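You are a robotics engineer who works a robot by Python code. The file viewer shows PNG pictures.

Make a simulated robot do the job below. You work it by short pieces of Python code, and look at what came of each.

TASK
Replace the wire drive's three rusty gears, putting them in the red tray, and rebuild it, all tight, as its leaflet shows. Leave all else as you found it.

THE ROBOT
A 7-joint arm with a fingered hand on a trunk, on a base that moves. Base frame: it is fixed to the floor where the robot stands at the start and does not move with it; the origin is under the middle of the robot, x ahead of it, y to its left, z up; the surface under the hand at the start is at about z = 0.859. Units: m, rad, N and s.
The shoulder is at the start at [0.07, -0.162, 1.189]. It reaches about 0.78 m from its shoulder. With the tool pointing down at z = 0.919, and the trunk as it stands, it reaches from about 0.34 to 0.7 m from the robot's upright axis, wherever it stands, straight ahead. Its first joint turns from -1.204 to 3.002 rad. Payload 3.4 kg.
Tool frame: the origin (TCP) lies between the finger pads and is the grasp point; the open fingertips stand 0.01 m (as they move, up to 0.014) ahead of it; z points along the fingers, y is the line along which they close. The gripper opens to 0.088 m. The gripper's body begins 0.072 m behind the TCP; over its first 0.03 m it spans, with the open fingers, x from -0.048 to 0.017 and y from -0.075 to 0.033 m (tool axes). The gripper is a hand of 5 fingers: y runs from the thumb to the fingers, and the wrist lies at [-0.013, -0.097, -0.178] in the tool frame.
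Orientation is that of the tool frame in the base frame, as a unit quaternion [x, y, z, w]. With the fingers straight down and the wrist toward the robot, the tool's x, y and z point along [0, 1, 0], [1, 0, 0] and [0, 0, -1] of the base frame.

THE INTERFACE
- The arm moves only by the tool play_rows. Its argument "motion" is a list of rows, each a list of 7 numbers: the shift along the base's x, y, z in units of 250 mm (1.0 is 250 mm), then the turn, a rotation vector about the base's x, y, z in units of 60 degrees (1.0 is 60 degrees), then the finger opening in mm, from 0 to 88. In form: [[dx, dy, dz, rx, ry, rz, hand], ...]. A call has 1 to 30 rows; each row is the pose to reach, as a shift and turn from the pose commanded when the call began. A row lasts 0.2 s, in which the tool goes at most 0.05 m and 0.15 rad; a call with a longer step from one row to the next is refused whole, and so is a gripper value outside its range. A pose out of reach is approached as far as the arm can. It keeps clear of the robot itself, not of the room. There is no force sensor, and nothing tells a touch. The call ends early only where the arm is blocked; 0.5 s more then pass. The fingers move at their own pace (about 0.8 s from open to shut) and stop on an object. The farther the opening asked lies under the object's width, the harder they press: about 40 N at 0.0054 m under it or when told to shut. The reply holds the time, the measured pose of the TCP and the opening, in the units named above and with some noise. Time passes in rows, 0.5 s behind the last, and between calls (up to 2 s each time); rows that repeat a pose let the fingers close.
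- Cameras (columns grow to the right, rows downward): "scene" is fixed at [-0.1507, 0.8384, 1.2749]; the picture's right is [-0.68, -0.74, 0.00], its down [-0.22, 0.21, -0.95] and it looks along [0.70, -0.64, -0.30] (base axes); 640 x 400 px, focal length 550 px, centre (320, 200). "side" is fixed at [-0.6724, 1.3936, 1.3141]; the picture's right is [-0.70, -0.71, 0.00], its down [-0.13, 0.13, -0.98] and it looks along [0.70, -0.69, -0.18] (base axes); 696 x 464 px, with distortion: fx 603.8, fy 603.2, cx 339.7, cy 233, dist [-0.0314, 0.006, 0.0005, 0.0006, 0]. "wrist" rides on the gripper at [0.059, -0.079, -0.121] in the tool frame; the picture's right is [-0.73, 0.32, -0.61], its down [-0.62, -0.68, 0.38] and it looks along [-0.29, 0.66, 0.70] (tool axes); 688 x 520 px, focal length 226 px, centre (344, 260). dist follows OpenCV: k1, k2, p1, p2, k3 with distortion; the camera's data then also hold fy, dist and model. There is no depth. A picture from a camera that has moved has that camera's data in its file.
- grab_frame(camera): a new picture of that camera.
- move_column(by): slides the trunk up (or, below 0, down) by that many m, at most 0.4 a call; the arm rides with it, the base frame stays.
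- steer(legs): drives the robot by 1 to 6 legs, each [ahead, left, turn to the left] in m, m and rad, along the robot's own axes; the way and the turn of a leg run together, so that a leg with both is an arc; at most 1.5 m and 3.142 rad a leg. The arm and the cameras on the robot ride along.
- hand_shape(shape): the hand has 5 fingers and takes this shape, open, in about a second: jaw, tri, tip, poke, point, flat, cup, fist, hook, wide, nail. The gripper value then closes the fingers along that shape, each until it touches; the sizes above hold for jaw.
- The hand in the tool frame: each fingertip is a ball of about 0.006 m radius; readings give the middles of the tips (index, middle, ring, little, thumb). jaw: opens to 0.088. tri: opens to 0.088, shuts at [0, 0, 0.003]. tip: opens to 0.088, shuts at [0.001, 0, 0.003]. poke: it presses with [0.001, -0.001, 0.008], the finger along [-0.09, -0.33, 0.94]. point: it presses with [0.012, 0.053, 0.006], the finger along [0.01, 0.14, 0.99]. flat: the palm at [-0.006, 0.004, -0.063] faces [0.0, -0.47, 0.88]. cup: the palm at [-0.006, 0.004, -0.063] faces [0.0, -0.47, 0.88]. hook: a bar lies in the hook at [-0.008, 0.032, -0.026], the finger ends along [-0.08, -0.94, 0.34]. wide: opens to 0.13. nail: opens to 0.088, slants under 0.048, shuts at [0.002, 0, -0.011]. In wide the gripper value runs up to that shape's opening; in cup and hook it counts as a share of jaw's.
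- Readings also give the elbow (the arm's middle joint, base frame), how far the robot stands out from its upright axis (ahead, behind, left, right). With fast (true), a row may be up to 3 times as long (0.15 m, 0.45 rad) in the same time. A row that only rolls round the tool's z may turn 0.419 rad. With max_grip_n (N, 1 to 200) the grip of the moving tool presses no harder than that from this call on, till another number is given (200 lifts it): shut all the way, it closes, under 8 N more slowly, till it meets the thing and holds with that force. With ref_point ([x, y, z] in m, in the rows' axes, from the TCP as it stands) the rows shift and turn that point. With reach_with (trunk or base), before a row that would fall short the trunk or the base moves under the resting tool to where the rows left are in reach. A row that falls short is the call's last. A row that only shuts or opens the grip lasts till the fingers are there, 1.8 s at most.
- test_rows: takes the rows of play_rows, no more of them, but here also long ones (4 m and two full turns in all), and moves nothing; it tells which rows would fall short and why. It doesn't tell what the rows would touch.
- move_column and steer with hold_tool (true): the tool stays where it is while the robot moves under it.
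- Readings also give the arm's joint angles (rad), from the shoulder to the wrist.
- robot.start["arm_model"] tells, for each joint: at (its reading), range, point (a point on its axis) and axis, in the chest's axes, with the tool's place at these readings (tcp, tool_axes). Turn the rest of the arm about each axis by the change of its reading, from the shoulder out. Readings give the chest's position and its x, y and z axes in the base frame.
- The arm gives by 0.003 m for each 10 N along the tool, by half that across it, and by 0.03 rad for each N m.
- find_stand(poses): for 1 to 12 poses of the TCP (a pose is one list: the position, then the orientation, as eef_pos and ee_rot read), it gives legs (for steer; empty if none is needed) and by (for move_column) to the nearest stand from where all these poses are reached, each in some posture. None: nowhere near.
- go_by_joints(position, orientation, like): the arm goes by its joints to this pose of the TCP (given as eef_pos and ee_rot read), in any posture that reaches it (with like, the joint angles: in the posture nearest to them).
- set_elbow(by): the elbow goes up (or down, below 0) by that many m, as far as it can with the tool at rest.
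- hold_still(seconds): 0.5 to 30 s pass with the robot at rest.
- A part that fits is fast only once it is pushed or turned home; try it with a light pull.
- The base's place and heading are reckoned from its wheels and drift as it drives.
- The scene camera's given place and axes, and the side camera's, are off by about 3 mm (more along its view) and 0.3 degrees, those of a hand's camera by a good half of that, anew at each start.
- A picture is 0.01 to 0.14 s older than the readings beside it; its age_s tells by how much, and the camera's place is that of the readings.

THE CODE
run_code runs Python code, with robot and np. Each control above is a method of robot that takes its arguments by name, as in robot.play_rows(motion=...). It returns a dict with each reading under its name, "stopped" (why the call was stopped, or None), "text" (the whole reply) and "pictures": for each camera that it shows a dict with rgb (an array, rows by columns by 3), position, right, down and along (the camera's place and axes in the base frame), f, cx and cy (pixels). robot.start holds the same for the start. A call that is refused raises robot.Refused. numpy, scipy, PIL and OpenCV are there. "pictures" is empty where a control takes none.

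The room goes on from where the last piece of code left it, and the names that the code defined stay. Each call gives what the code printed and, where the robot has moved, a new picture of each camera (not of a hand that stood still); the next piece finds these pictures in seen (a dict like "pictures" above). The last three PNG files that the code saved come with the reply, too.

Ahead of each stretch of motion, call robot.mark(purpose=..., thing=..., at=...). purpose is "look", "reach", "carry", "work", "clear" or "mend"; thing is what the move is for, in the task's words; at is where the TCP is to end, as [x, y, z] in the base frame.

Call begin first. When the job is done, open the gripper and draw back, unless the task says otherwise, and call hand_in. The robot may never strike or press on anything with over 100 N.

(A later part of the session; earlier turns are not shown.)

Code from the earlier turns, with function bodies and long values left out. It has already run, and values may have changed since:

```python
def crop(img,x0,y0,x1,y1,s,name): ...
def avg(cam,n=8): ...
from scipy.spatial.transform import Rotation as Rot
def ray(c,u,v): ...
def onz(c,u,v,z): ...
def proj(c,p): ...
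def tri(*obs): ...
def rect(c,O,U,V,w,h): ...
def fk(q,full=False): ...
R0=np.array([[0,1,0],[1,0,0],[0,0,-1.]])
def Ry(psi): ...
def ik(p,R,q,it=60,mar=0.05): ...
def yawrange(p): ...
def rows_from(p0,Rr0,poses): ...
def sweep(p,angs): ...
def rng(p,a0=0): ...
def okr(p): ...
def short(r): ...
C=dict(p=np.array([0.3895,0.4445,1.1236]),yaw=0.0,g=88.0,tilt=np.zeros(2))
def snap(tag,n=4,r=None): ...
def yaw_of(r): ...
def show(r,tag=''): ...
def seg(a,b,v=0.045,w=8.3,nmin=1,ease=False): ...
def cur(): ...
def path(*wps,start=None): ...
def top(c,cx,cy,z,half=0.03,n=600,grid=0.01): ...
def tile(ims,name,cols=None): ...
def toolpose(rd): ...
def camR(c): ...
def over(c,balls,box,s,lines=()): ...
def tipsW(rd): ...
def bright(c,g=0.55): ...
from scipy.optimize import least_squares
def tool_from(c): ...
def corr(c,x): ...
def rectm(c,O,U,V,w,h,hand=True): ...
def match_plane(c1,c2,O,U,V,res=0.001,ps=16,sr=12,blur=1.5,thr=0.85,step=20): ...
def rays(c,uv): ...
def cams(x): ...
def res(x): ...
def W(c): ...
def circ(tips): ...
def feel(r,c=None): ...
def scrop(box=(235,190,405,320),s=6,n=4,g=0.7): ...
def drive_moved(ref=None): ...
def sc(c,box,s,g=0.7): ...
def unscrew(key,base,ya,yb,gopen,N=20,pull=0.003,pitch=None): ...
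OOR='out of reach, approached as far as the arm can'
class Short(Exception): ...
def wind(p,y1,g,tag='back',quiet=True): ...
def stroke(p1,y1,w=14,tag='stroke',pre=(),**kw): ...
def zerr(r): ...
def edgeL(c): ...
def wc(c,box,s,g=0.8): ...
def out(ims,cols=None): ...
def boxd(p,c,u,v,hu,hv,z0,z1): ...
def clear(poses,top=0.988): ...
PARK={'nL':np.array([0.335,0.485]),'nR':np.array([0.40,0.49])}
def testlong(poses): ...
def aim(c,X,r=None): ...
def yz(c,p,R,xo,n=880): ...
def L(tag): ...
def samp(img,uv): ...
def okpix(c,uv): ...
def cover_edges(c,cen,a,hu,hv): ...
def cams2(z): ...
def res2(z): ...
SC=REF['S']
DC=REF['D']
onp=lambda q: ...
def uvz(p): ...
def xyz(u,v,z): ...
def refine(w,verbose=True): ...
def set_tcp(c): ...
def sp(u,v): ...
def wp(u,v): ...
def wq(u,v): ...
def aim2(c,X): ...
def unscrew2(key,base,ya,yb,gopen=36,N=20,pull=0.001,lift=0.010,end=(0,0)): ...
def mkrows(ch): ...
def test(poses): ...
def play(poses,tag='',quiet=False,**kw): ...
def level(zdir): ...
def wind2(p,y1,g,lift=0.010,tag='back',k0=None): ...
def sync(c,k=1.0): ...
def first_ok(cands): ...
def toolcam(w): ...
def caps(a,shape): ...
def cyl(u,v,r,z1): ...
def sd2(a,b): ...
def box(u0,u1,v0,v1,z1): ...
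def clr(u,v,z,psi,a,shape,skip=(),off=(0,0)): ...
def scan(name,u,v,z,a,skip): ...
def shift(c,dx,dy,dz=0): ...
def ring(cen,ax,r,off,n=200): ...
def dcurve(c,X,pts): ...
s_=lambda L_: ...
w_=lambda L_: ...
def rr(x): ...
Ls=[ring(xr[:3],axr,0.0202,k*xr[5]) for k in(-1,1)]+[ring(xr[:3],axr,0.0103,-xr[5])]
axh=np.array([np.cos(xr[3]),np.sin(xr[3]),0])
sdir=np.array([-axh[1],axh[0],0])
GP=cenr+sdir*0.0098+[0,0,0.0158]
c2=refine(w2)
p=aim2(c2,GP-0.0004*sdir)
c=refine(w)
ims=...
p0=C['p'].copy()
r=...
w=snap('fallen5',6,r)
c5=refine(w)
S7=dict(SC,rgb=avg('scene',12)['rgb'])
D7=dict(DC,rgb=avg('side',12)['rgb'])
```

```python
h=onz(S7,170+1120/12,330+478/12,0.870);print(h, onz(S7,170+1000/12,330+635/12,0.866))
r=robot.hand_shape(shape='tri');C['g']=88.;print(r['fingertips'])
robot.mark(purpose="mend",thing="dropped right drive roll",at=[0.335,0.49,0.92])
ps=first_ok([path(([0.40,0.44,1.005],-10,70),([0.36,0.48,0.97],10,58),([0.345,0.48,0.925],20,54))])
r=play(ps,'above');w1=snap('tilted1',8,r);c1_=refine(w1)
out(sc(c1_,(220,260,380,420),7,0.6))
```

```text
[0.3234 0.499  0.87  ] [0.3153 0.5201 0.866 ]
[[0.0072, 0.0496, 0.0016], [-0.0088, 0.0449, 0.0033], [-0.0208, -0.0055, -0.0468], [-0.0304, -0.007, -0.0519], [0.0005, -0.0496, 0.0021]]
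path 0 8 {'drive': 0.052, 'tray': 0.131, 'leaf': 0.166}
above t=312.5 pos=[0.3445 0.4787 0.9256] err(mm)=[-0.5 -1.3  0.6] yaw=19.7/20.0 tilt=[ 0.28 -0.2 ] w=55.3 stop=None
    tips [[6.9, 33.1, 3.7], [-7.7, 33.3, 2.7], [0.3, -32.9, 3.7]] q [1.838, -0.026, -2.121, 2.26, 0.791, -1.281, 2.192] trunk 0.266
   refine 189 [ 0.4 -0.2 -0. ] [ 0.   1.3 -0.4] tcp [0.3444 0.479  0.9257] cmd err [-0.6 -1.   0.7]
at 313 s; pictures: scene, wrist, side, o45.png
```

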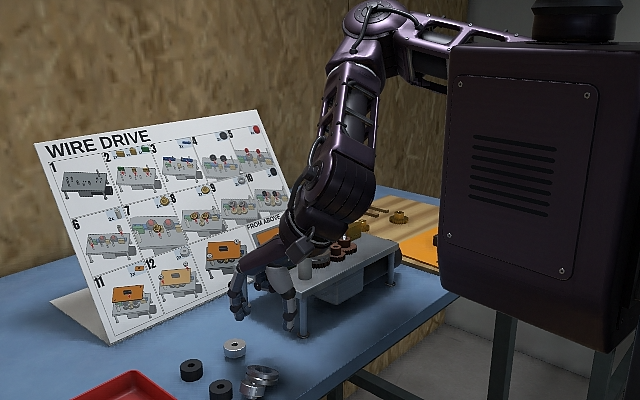

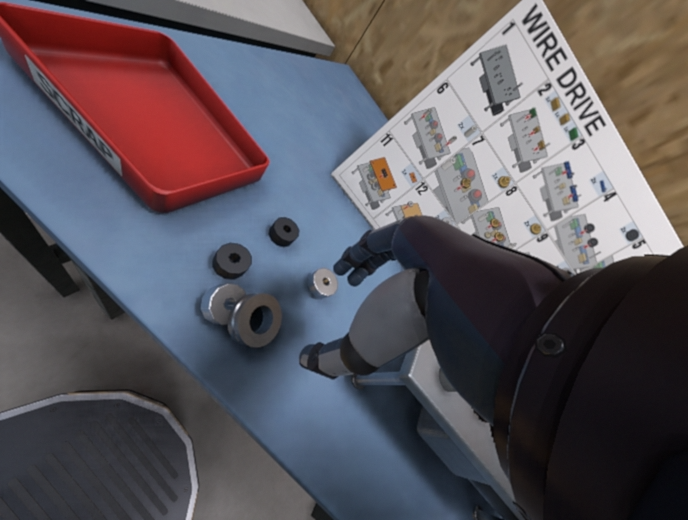

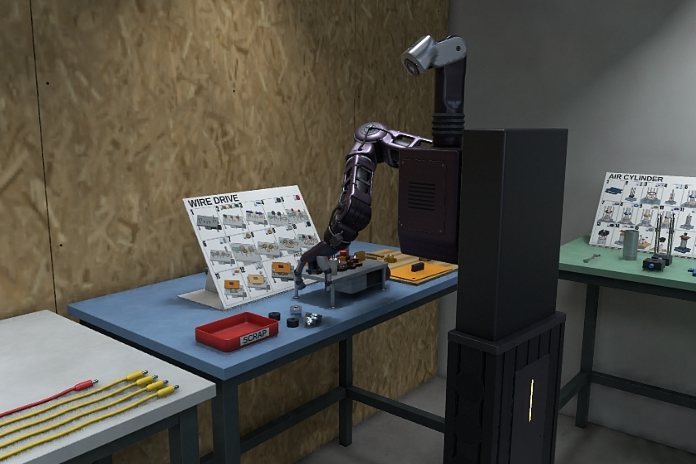

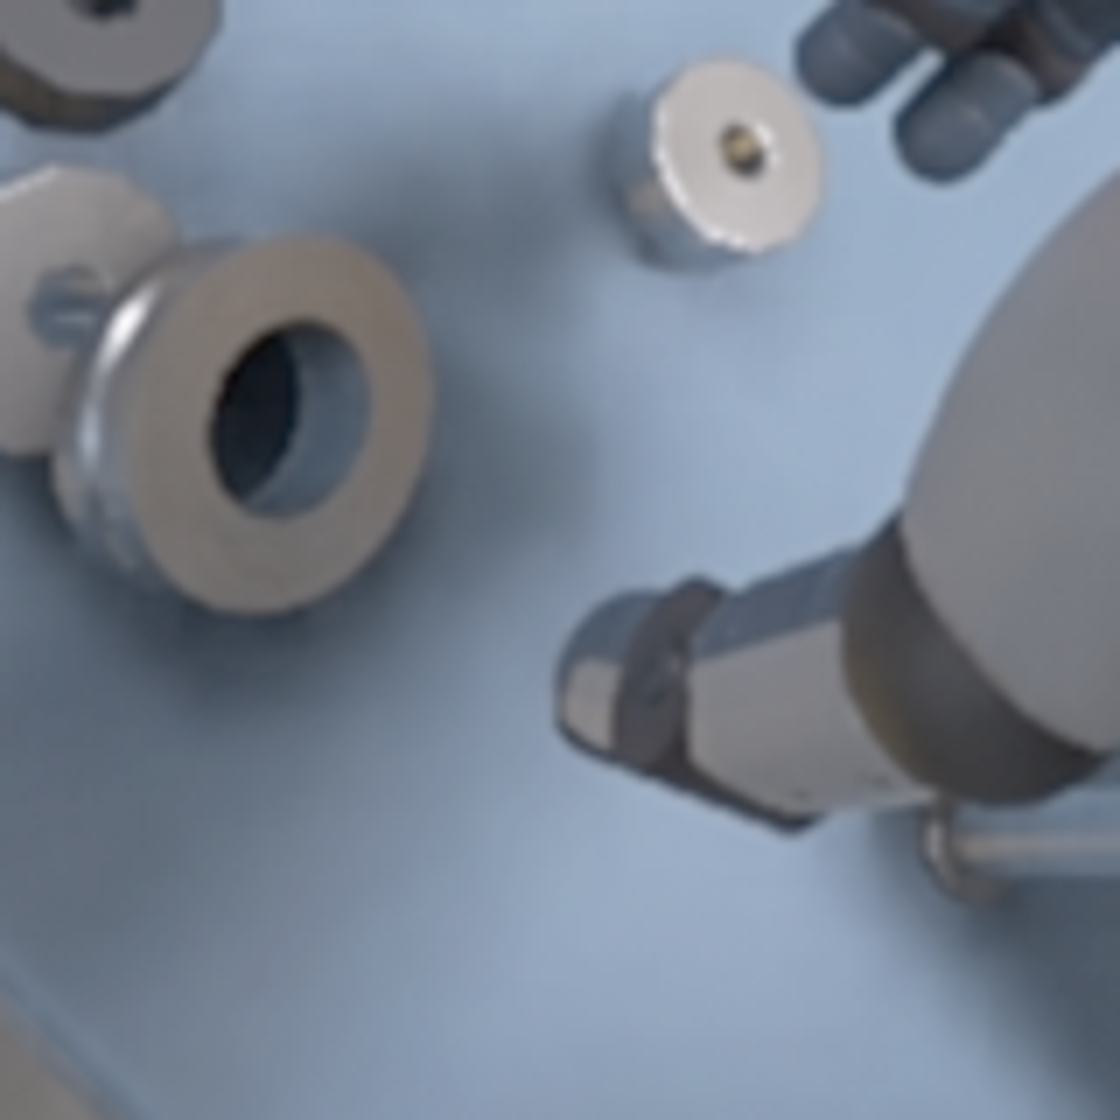

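```python
def axis_of(a,b): v=np.array([a,b,1.]);return v/np.linalg.norm(v)
def fitpts(obs,x0,free=5):
    """obs: (cam,radius,offset along the axis,points); x = centre of the top face, two slopes"""
    def f(x):
        x=np.r_[x,x0[len(x):]];ax=axis_of(x[3],x[4]);o_=[]
        for c,r_,off,p in obs:
            d=rays(c,p);o=c['position'];cen=x[:3]+off*ax;X=o+d*(((cen-o)@ax)/(d@ax))[:,None];rad=X-cen;rad/=np.linalg.norm(rad,axis=1)[:,None]
            Y=cen+r_*rad;t_=proj(c,Y+1e-4*np.cross(ax,rad))-proj(c,Y);t_/=np.linalg.norm(t_,axis=1)[:,None];e=np.array(p)-proj(c,Y)
            o_.append(e[:,0]*t_[:,1]-e[:,1]*t_[:,0])
        return np.concatenate(o_)
    s=least_squares(f,x0[:free],x_scale=([1e-3]*3+[.03,.03])[:free],loss='soft_l1',f_scale=0.4);return np.r_[s.x,x0[free:]],np.sqrt(np.mean(s.fun**2))
w_=lambda L_:[(220+u/7,260+v/7) for u,v in L_];s_=lambda L_:[(170+u/12,330+v/12) for u,v in L_]
xr,e=fitpts([(c1_,0.0201,0,w_([(300,234),(390,275),(433,390),(400,500),(330,580),(255,614),(180,590),(132,490),(135,400),(200,280)])),(c1_,0.0104,0,w_([(300,320),(368,400),(330,495),(270,519),(212,440),(245,352)])),
 (S7,0.0201,0,s_([(928,455),(1000,420),(1150,432),(1270,478),(1308,525),(1200,548),(1050,520)]))],np.array([0.3234,0.499,0.87,0,-0.3]))
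axr=axis_of(xr[3],xr[4]);print(xr,e,np.degrees(np.arccos(axr[2])),np.degrees(np.arctan2(axr[1],axr[0])))
Ls=[ring(xr[:3],axr,0.0201,k) for k in(0,-0.012)]+[ring(xr[:3],axr,0.0104,0)]
print('lowest',Ls[1][:,2].min())
out([over(bright(S7,0.6),[],(230,355,290,400),12,Ls),over(bright(c1_,0.7),[],(195,235,305,360),6,Ls),top(c1_,0.33,0.50,0.866,0.06,720)][:2]);out(top(c1_,0.34,0.50,0.866,0.09,900))
```

```text
[ 0.3231  0.4989  0.8694  0.1438 -0.4513] 0.4130423319535301 25.342566098427877 -72.32845401757572
lowest 0.8499931590508976
at 313 s; pictures: o46.png, o47.png
```

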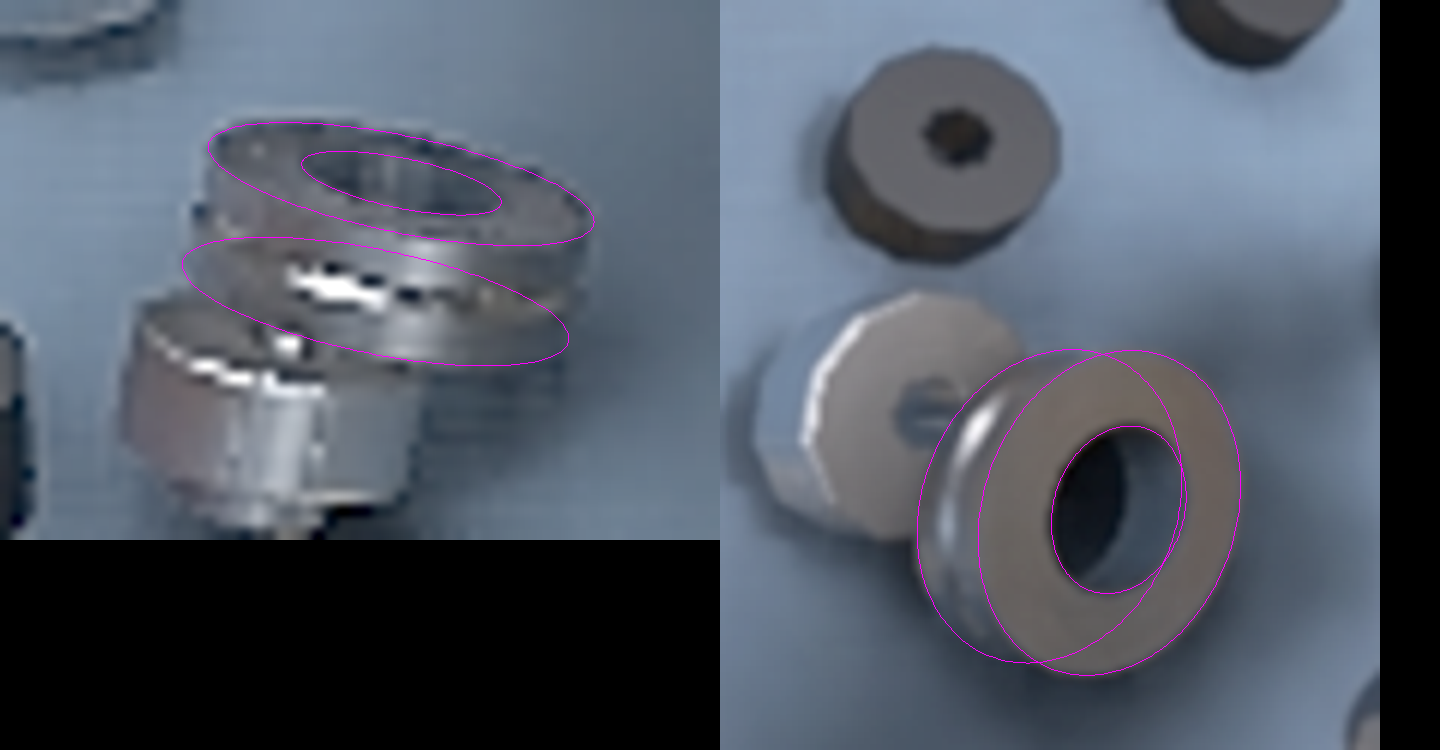

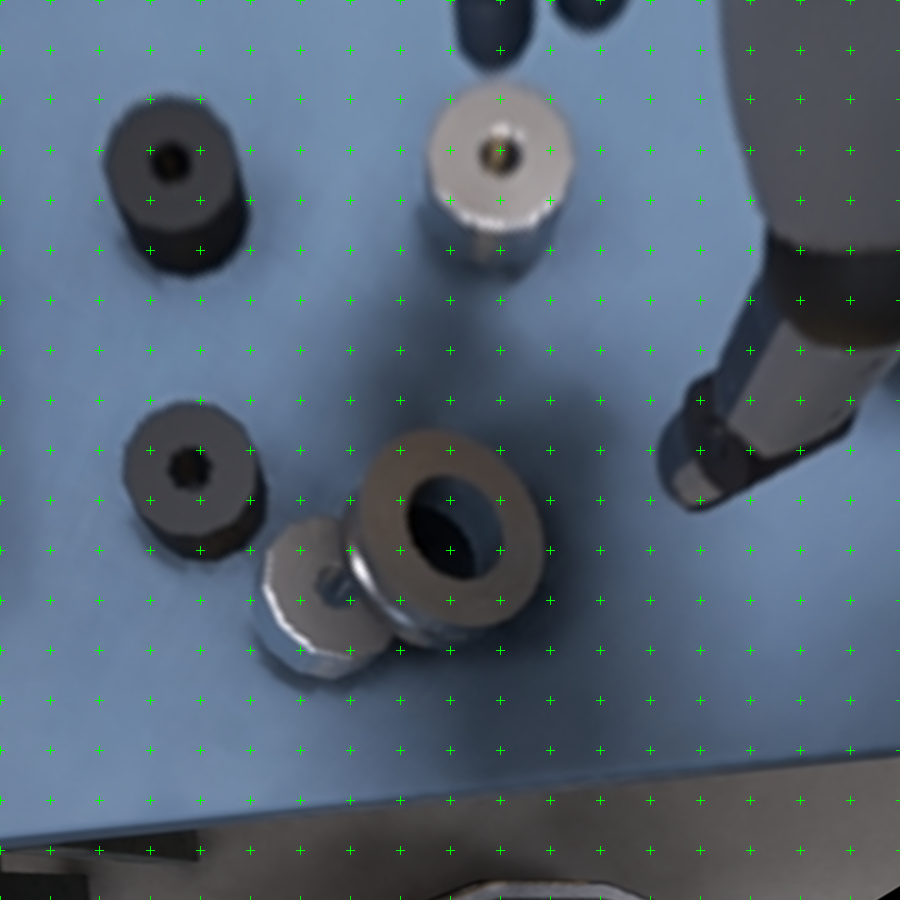

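```python
def playR(poses,tag='',**kw):
    """poses: (p,R,g); the commanded rotation is kept in C['R']"""
    Rc=C.get('R');Rc=Ry(C['yaw']) if Rc is None else Rc
    rows=[[*map(float,(np.array(p)-C['p'])/0.25),*map(float,Rot.from_matrix(R@Rc.T).as_rotvec()/np.radians(60)),float(g)] for p,R,g in poses]
    t=robot.test_rows(motion=rows).get('would fall short')
    if t: raise Short(t)
    r=robot.play_rows(motion=rows,**kw);C['last']=r
    if r['stopped'] or OOR in r: print(r['text']);raise Short(tag)
    C['p']=np.array(poses[-1][0],float);R=poses[-1][1];C['g']=float(poses[-1][2])
    y=np.degrees(np.arctan2((R@R0.T)[1,0],(R@R0.T)[0,0]));C['yaw']=y+360*np.round((C['yaw']-y)/360);C['R']=None if abs(R[2,2]+1)<1e-9 else R
    show(r,tag);return r
def pathR(*wps):
    a=(C['p'],Ry(C['yaw']) if C.get('R') is None else C['R'],C['g']);o_=[]
    for wp_ in wps:
        p,R,g=wp_[:3];v=wp_[3] if len(wp_)>3 else 0.04;wm=wp_[4] if len(wp_)>4 else 8.0;rv=Rot.from_matrix(R@a[1].T).as_rotvec()
        n=max(1,int(np.ceil(max(np.linalg.norm(p-a[0])/v,np.degrees(np.linalg.norm(rv))/wm)-1e-9)))
        o_+=[(a[0]+(p-a[0])*k/n,Rot.from_rotvec(rv*k/n).as_matrix()@a[1] if k<n else R,a[2]+(g-a[2])*k/n) for k in range(1,n+1)];a=(np.array(p,float),R,g)
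    return o_
def tiltto(ax,frac=1.0): rv=np.cross([0,0,1.],ax);return Rot.from_rotvec(rv/np.linalg.norm(rv)*np.arccos(ax[2])*frac).as_matrix()
Rg=tiltto(axr,0.85)@Ry(18);up_=-Rg[:,2];mid=xr[:3]-0.006*axr
p=aim2(c1_,mid+0.003*up_);print(p)
r=playR(pathR((p+0.03*up_,Rg,50),(p+0.01*up_,Rg,49,0.02),(p,Rg,49,0.005)),'down');w=snap('tilted2',4,r)
ims=[over(bright(W(w),0.7),[],(270,250,390,370),4.7,Ls)]
r=playR([(p,Rg,0)],'grip',max_grip_n=8)
r=playR(pathR((p+[0,0,0.004]+0.004*np.r_[axr[:2],0]/0.43,Rg,0,0.003)),'lift');w=snap('tilted3',4,r)
ims+=[over(bright(W(w),0.7),[],(270,250,390,370),4.7),scrop((225,330,295,400),8)];out(ims)
```

```text
[0.3233 0.5014 0.8661]
down t=314.3 pos=[0.3232 0.5022 0.8669] err(mm)=[-0.1  0.8  0.8] yaw=17.7/18.0 tilt=[  6.47 -20.33] w=50.1 stop=None
    tips [[6.6, 30.8, 4.3], [-7.6, 29.6, 4.8], [0.0, -32.1, 2.9]] q [1.412, 0.185, -2.121, 2.231, 0.284, -1.215, 2.274] trunk 0.266
grip t=315.8 pos=[0.3232 0.5018 0.8668] err(mm)=[-0.1  0.4  0.7] yaw=17.7/18.0 tilt=[  6.47 -20.33] w=32.6 stop=None
    tips [[7.8, 19.6, 2.5], [-8.4, 21.0, 4.1], [1.4, -26.2, 1.5]] q [1.412, 0.185, -2.121, 2.231, 0.284, -1.215, 2.274] trunk 0.266
lift t=316.8 pos=[0.3253 0.4975 0.8716] err(mm)=[ 0.8 -0.1  1.5] yaw=17.7/18.0 tilt=[  6.47 -20.33] w=32.7 stop=None
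    tips [[7.8, 19.6, 2.5], [-6.9, 20.8, 3.0], [0.3, -25.8, 2.0]] q [1.426, 0.202, -2.114, 2.246, 0.295, -1.211, 2.267] trunk 0.266
at 317 s; pictures: scene, wrist, side, o48.png
```

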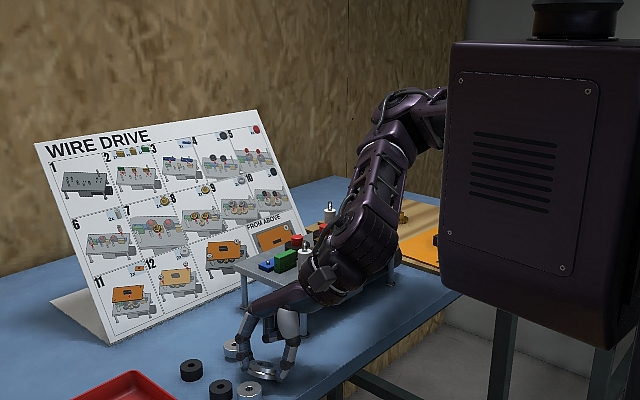

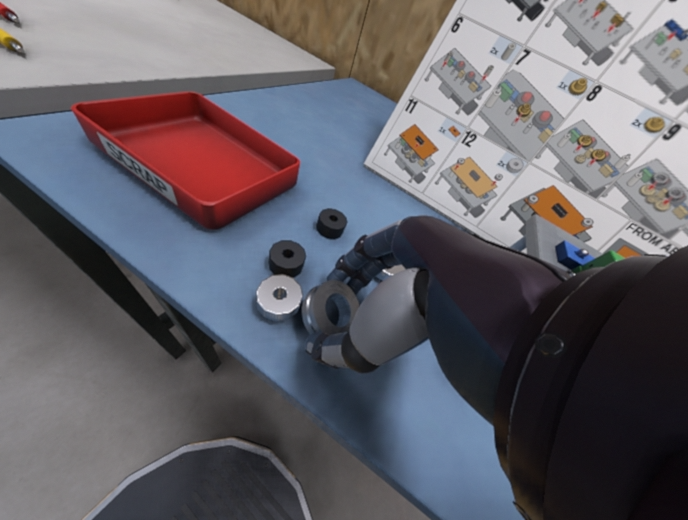

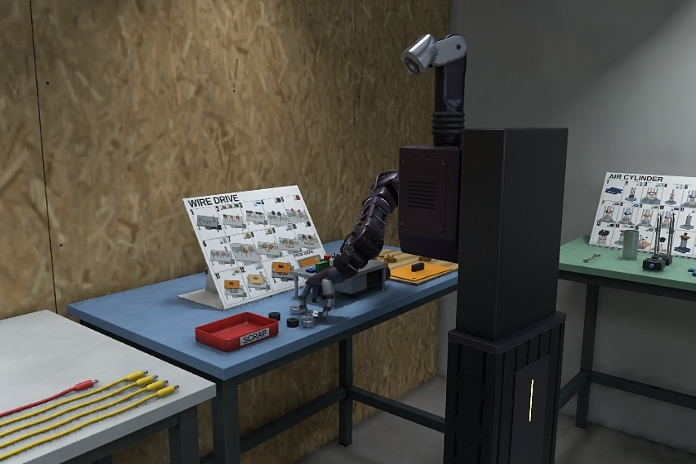

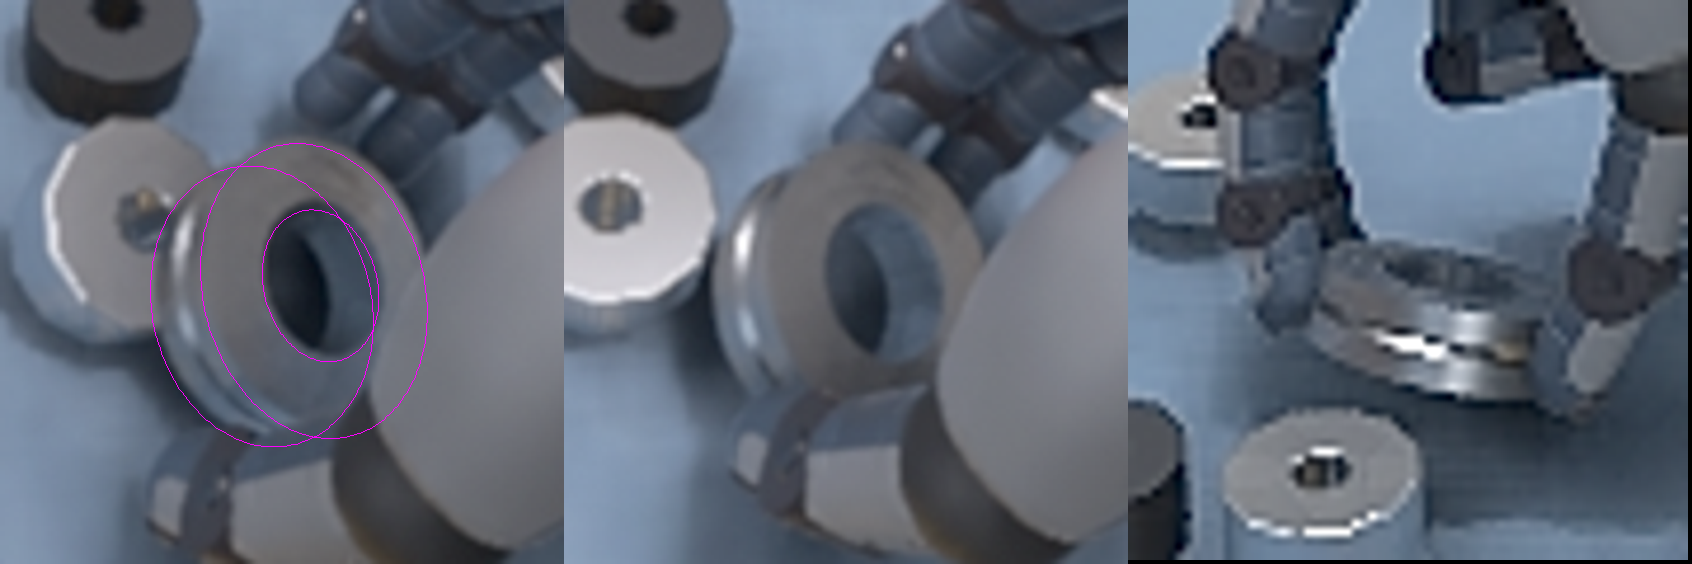

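```python
pk=np.array([0.330,0.470,0.8650])
r=playR(pathR((np.array([0.327,0.485,0.871]),tiltto(axr,0.5)@Ry(16),0,0.008,4),(pk,Ry(12),0,0.008,4)),'level');w=snap('hold0',4,r)
ims=[over(bright(W(w),0.7),[],(270,250,390,370),4.7)];s0=scrop((240,320,310,390),8)
r=robot.hold_still(seconds=4);show(r,'held');w=snap('hold1',4,r)
ims+=[over(bright(W(w),0.7),[],(270,250,390,370),4.7)];out(ims+[s0,scrop((240,320,310,390),8)],2)
```

```text
level t=318.9 pos=[0.3302 0.4708 0.8652] err(mm)=[0.2 0.8 0.2] yaw=11.6/12.0 tilt=[0.16 0.02] w=32.7 stop=None
    tips [[6.5, 19.9, 2.9], [-6.9, 20.8, 3.0], [1.3, -26.6, 1.8]] q [1.662, -0.115, -2.239, 2.201, 0.688, -1.412, 2.391] trunk 0.266
held t=322.9 pos=[0.3301 0.471  0.8652] err(mm)=[0.1 1.  0.2] yaw=11.7/12.0 tilt=[0.16 0.02] w=32.7 stop=None
    tips [[6.5, 19.9, 2.9], [-8.6, 20.2, 3.4], [1.3, -26.6, 1.8]] q [1.662, -0.113, -2.239, 2.201, 0.688, -1.412, 2.389] trunk 0.266
at 323 s; pictures: scene, wrist, side, o49.png
```

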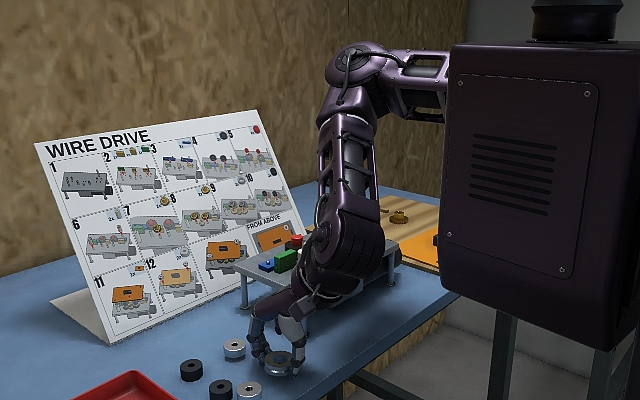

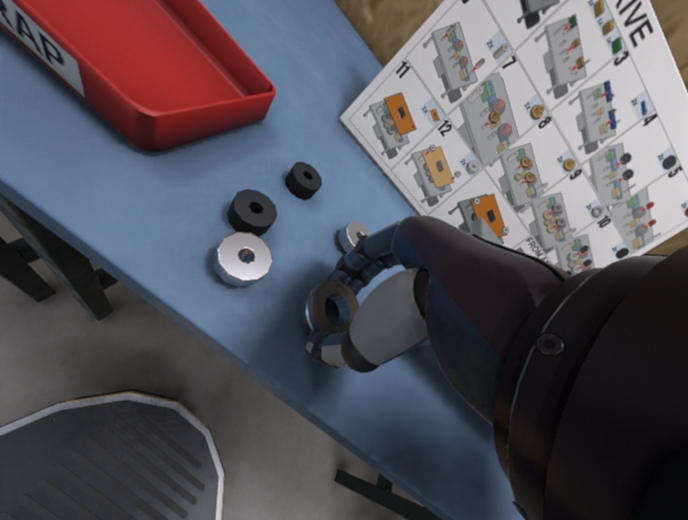

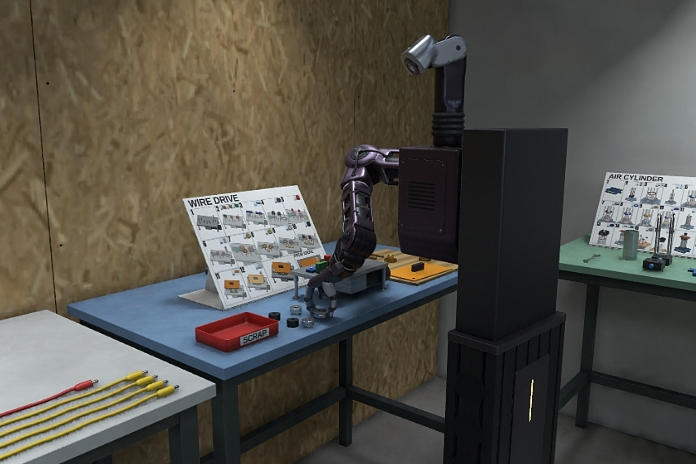

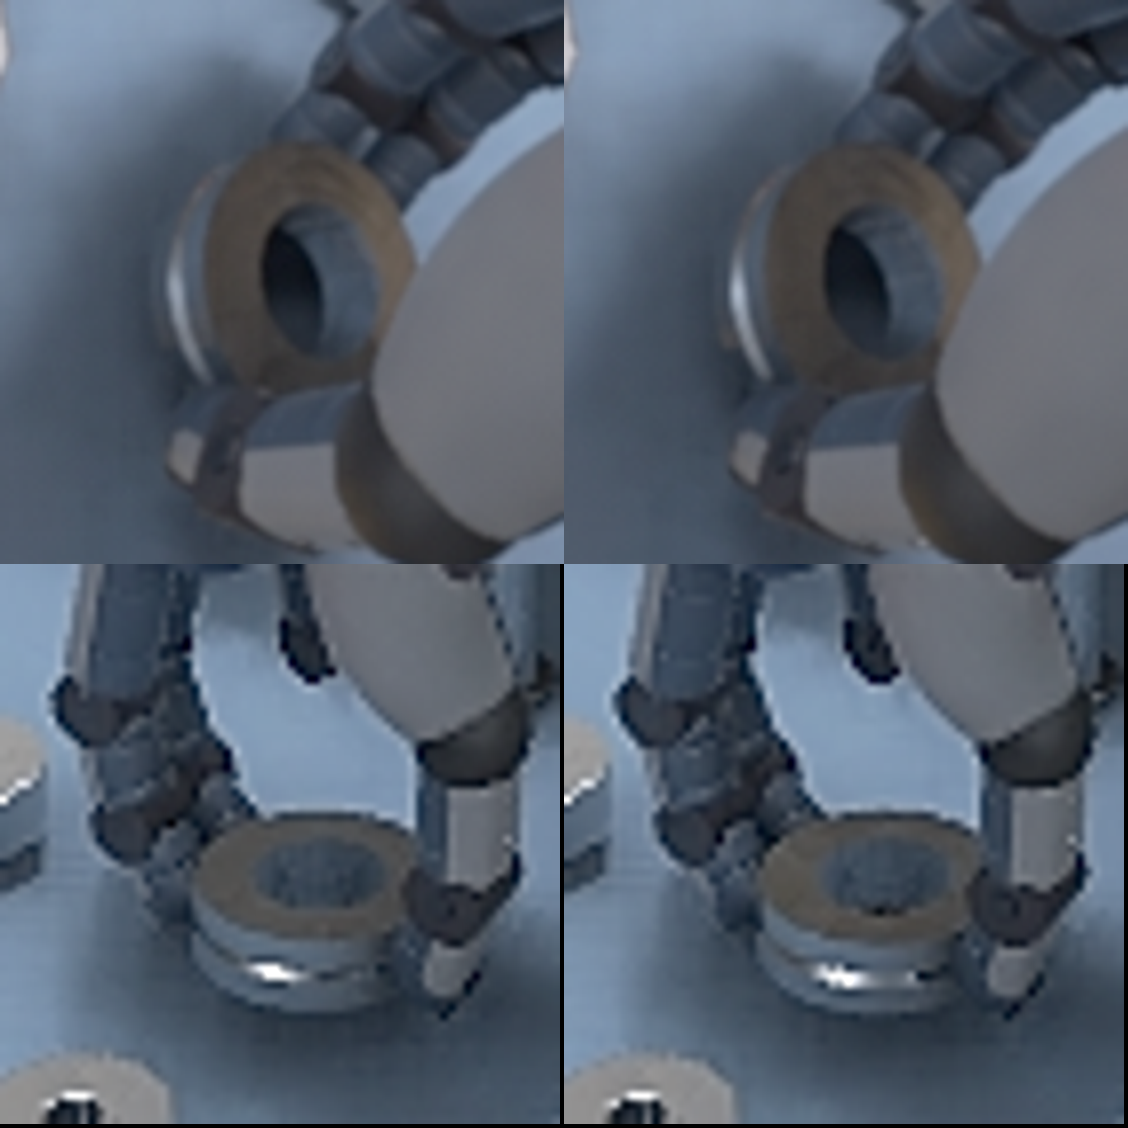

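```python
p=np.array([0.330,0.470,0.8605])
r=play(path((p,12,0,0.0015)),'set')
robot.mark(purpose="clear",thing="right drive roll",at=list(p+[0,0,0.06]))
r=play([(p,12,54)]+path((p+[0,0,0.055],10,56,0.02),start=(p,12,54)),'up');w=snap('parkedRR',6,r);c=refine(w);CRR=c
out([top(c,0.33,0.47,0.8625,0.04,800),top(c,0.32,0.535,0.866,0.04,800)])
```

```text
set t=323.8 pos=[0.3299 0.4705 0.8607] err(mm)=[-0.1  0.5  0.2] yaw=11.7/12.0 tilt=[0.16 0.02] w=32.7 stop=None
    tips [[6.5, 19.9, 2.9], [-8.6, 20.2, 3.4], [1.3, -26.6, 1.8]] q [1.649, -0.115, -2.248, 2.192, 0.677, -1.41, 2.389] trunk 0.266
up t=325.7 pos=[0.3302 0.4719 0.916 ] err(mm)=[0.2 1.9 0.5] yaw=9.8/10.0 tilt=[ 0.1  -0.24] w=55.1 stop=None
    tips [[7.2, 34.1, 3.3], [-7.1, 34.4, 3.1], [0.2, -33.8, 2.9]] q [1.808, -0.096, -2.129, 2.278, 0.846, -1.41, 2.393] trunk 0.266
   refine 383 [-0.1 -0.5  0.2] [-0.6  0.5 -0.9] tcp [0.3305 0.4707 0.9163] cmd err [0.5 0.7 0.8]
at 326 s; pictures: scene, wrist, side, o50.png
```

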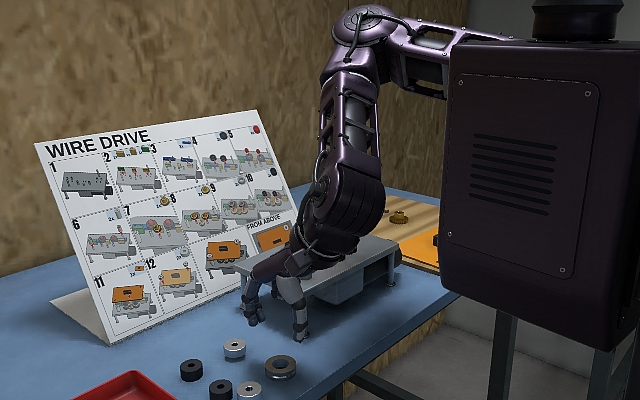

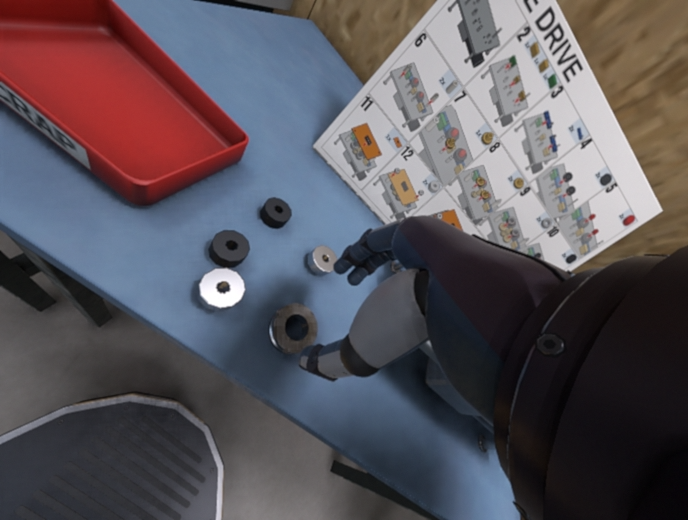

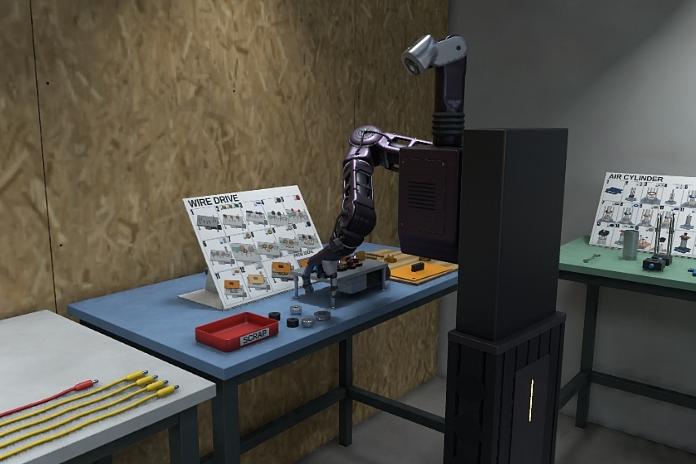

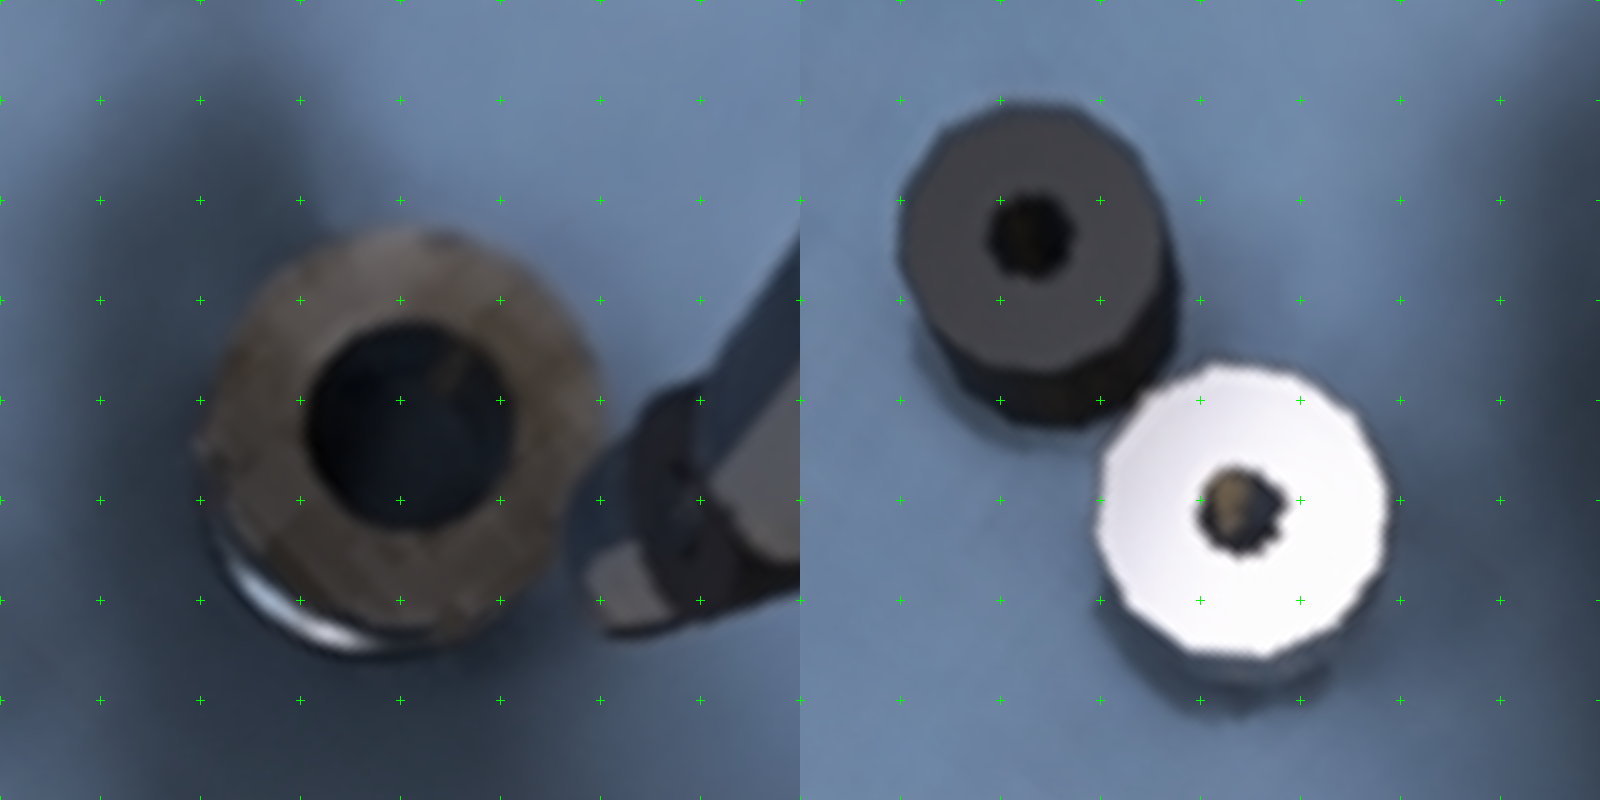

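```python
PARK['rR']=np.array([0.3274,0.469]);PARK['nL']=np.array([0.309,0.5307]);PARK['kL']=np.array([0.3366,0.552])
RL=xyz(-33,-25.7,943)
robot.mark(purpose="reach",thing="left drive roll",at=list(RL))
r=robot.hand_shape(shape='tip');C['g']=88.
for psi in(-80,-78,-76,-74,-72): print(psi,[clr(-33,-25.7,943,psi,a,'tip',('rollL','hubL','shL','rollR')) for a in(24,26.5,27.5)])
ps=first_ok([path(([0.35,0.45,1.0],-10,70),([0.405,0.36,1.025],-50,50),(RL+[0,0,0.055],-70,42),(RL+[0,0,0.032],-76,42))])
r=play(ps,'above rollL');print(r['fingertips']);w2=snap('aboveRL',8,r);c2=refine(w2)
out([top(c2,RL[0],RL[1],0.945,0.04,800),top(c2,RL[0],RL[1],0.955,0.04,800)])
```

```text
-80 [(0.0, 'pin'), (-0.4, 'pin'), (-0.5, 'pin')]
-78 [(1.0, 'pin'), (0.7, 'pin'), (0.6, 'pin')]
-76 [(2.0, 'pin'), (1.7, 'spL'), (1.2, 'spL')]
-74 [(1.2, 'gC'), (0.9, 'gC'), (0.5, 'spL')]
-72 [(0.1, 'gC'), (-0.3, 'gC'), (-0.4, 'gC')]
path 0 12 {'drive': 0.01, 'tray': 0.259, 'leaf': 0.165}
above rollL t=329.6 pos=[0.4206 0.321  0.974 ] err(mm)=[-0.3 -0.  -1. ] yaw=-76.3/-76.0 tilt=[-0.09 -0.24] w=42.3 stop=None
    tips [[-0.1, 27.4, 2.7], [-7.8, -2.7, -38.6], [-0.1, -28.2, 3.0]] q [2.18, -0.007, -2.398, 1.944, 1.848, -1.299, 2.899] trunk 0.266
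[[-0.0001, 0.0274, 0.0027], [-0.0078, -0.0027, -0.0386], [-0.0215, -0.0065, -0.0465], [-0.0298, -0.0069, -0.0522], [-0.0001, -0.0282, 0.003]]
   refine 112 [ 0.1 -0.6 -0.3] [-0.5 -0.2  0.4] tcp [0.4202 0.3207 0.9742] cmd err [-0.7 -0.4 -0.8]
at 330 s; pictures: scene, wrist, side, o51.png
```

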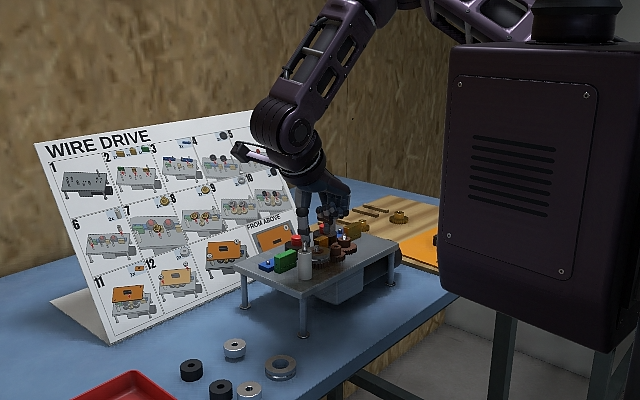

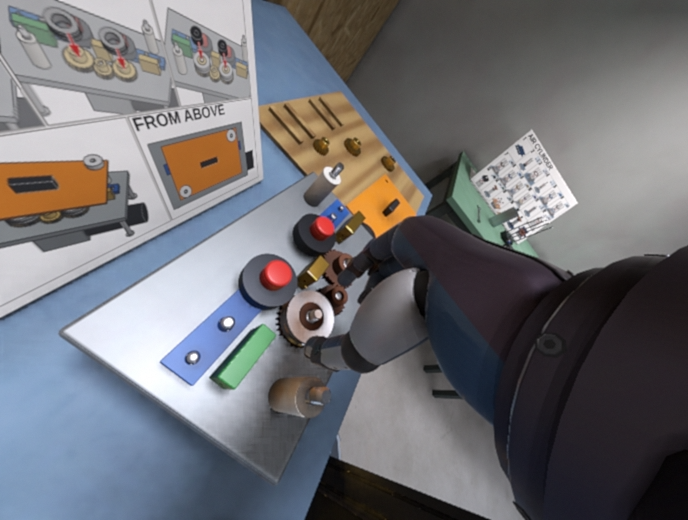

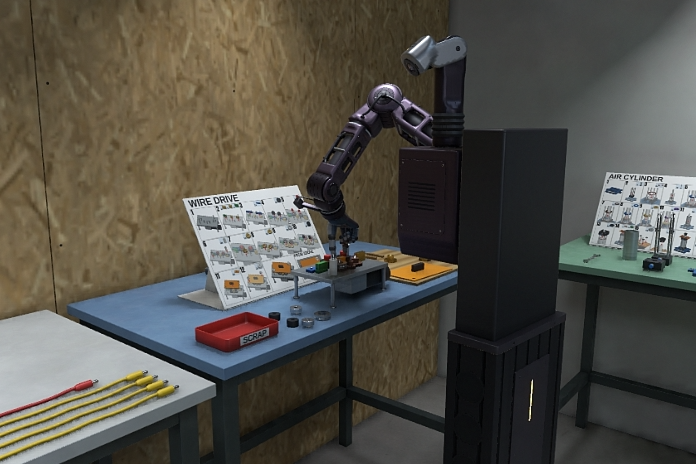

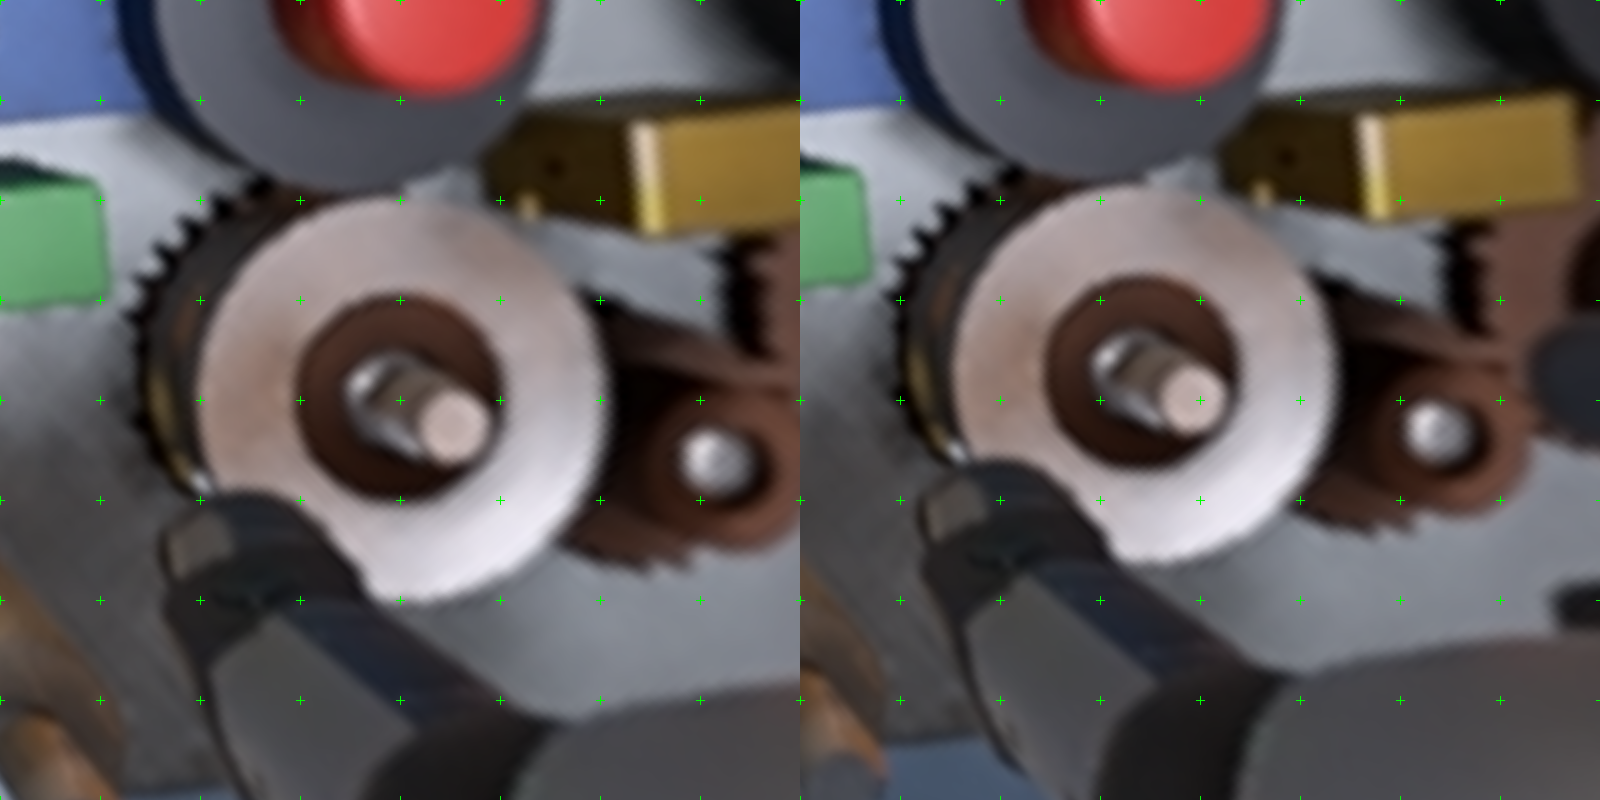

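```python
RL=xyz(-33,-25.7,942.5);p=aim2(c2,RL+0.0003*np.array([np.cos(np.radians(-76)),np.sin(np.radians(-76)),0]));print(p)
r=play(path((p+[0,0,0.014],-76,42,0.018),(p,-76,42,0.004)),'down');print(r['fingertips']);w=snap('downRL',6,r);c=refine(w);print('tcp-roll',(c['tcp']-RL)*1000,c['Rt'].T@(RL-c['tcp'])*1000)
out([over(bright(c,0.7),[],(260,240,400,380),5),scrop((285,215,355,285),10)])
```

```text
[0.4217 0.3211 0.9433]
down t=330.9 pos=[0.4218 0.3225 0.9432] err(mm)=[ 0.1  1.4 -0.1] yaw=-76.2/-76.0 tilt=[-0.17 -0.48] w=42.3 stop=None
    tips [[-0.1, 27.4, 2.7], [-7.8, -2.7, -38.6], [-0.1, -28.2, 3.0]] q [2.086, -0.024, -2.417, 1.916, 1.778, -1.286, 2.95] trunk 0.266
[[-0.0001, 0.0274, 0.0027], [-0.0078, -0.0027, -0.0386], [-0.0215, -0.0065, -0.0465], [-0.0298, -0.0069, -0.0522], [-0.0001, -0.0282, 0.003]]
   refine 77 [-0.2 -0.4  0.1] [ 0.1 -0.6  0. ] tcp [0.4214 0.322  0.9438] cmd err [-0.3  0.9  0.5]
tcp-roll [0.5205 0.9451 1.2755] [-0.7337  0.8021  1.2685]
at 331 s; pictures: scene, wrist, side, o52.png
```

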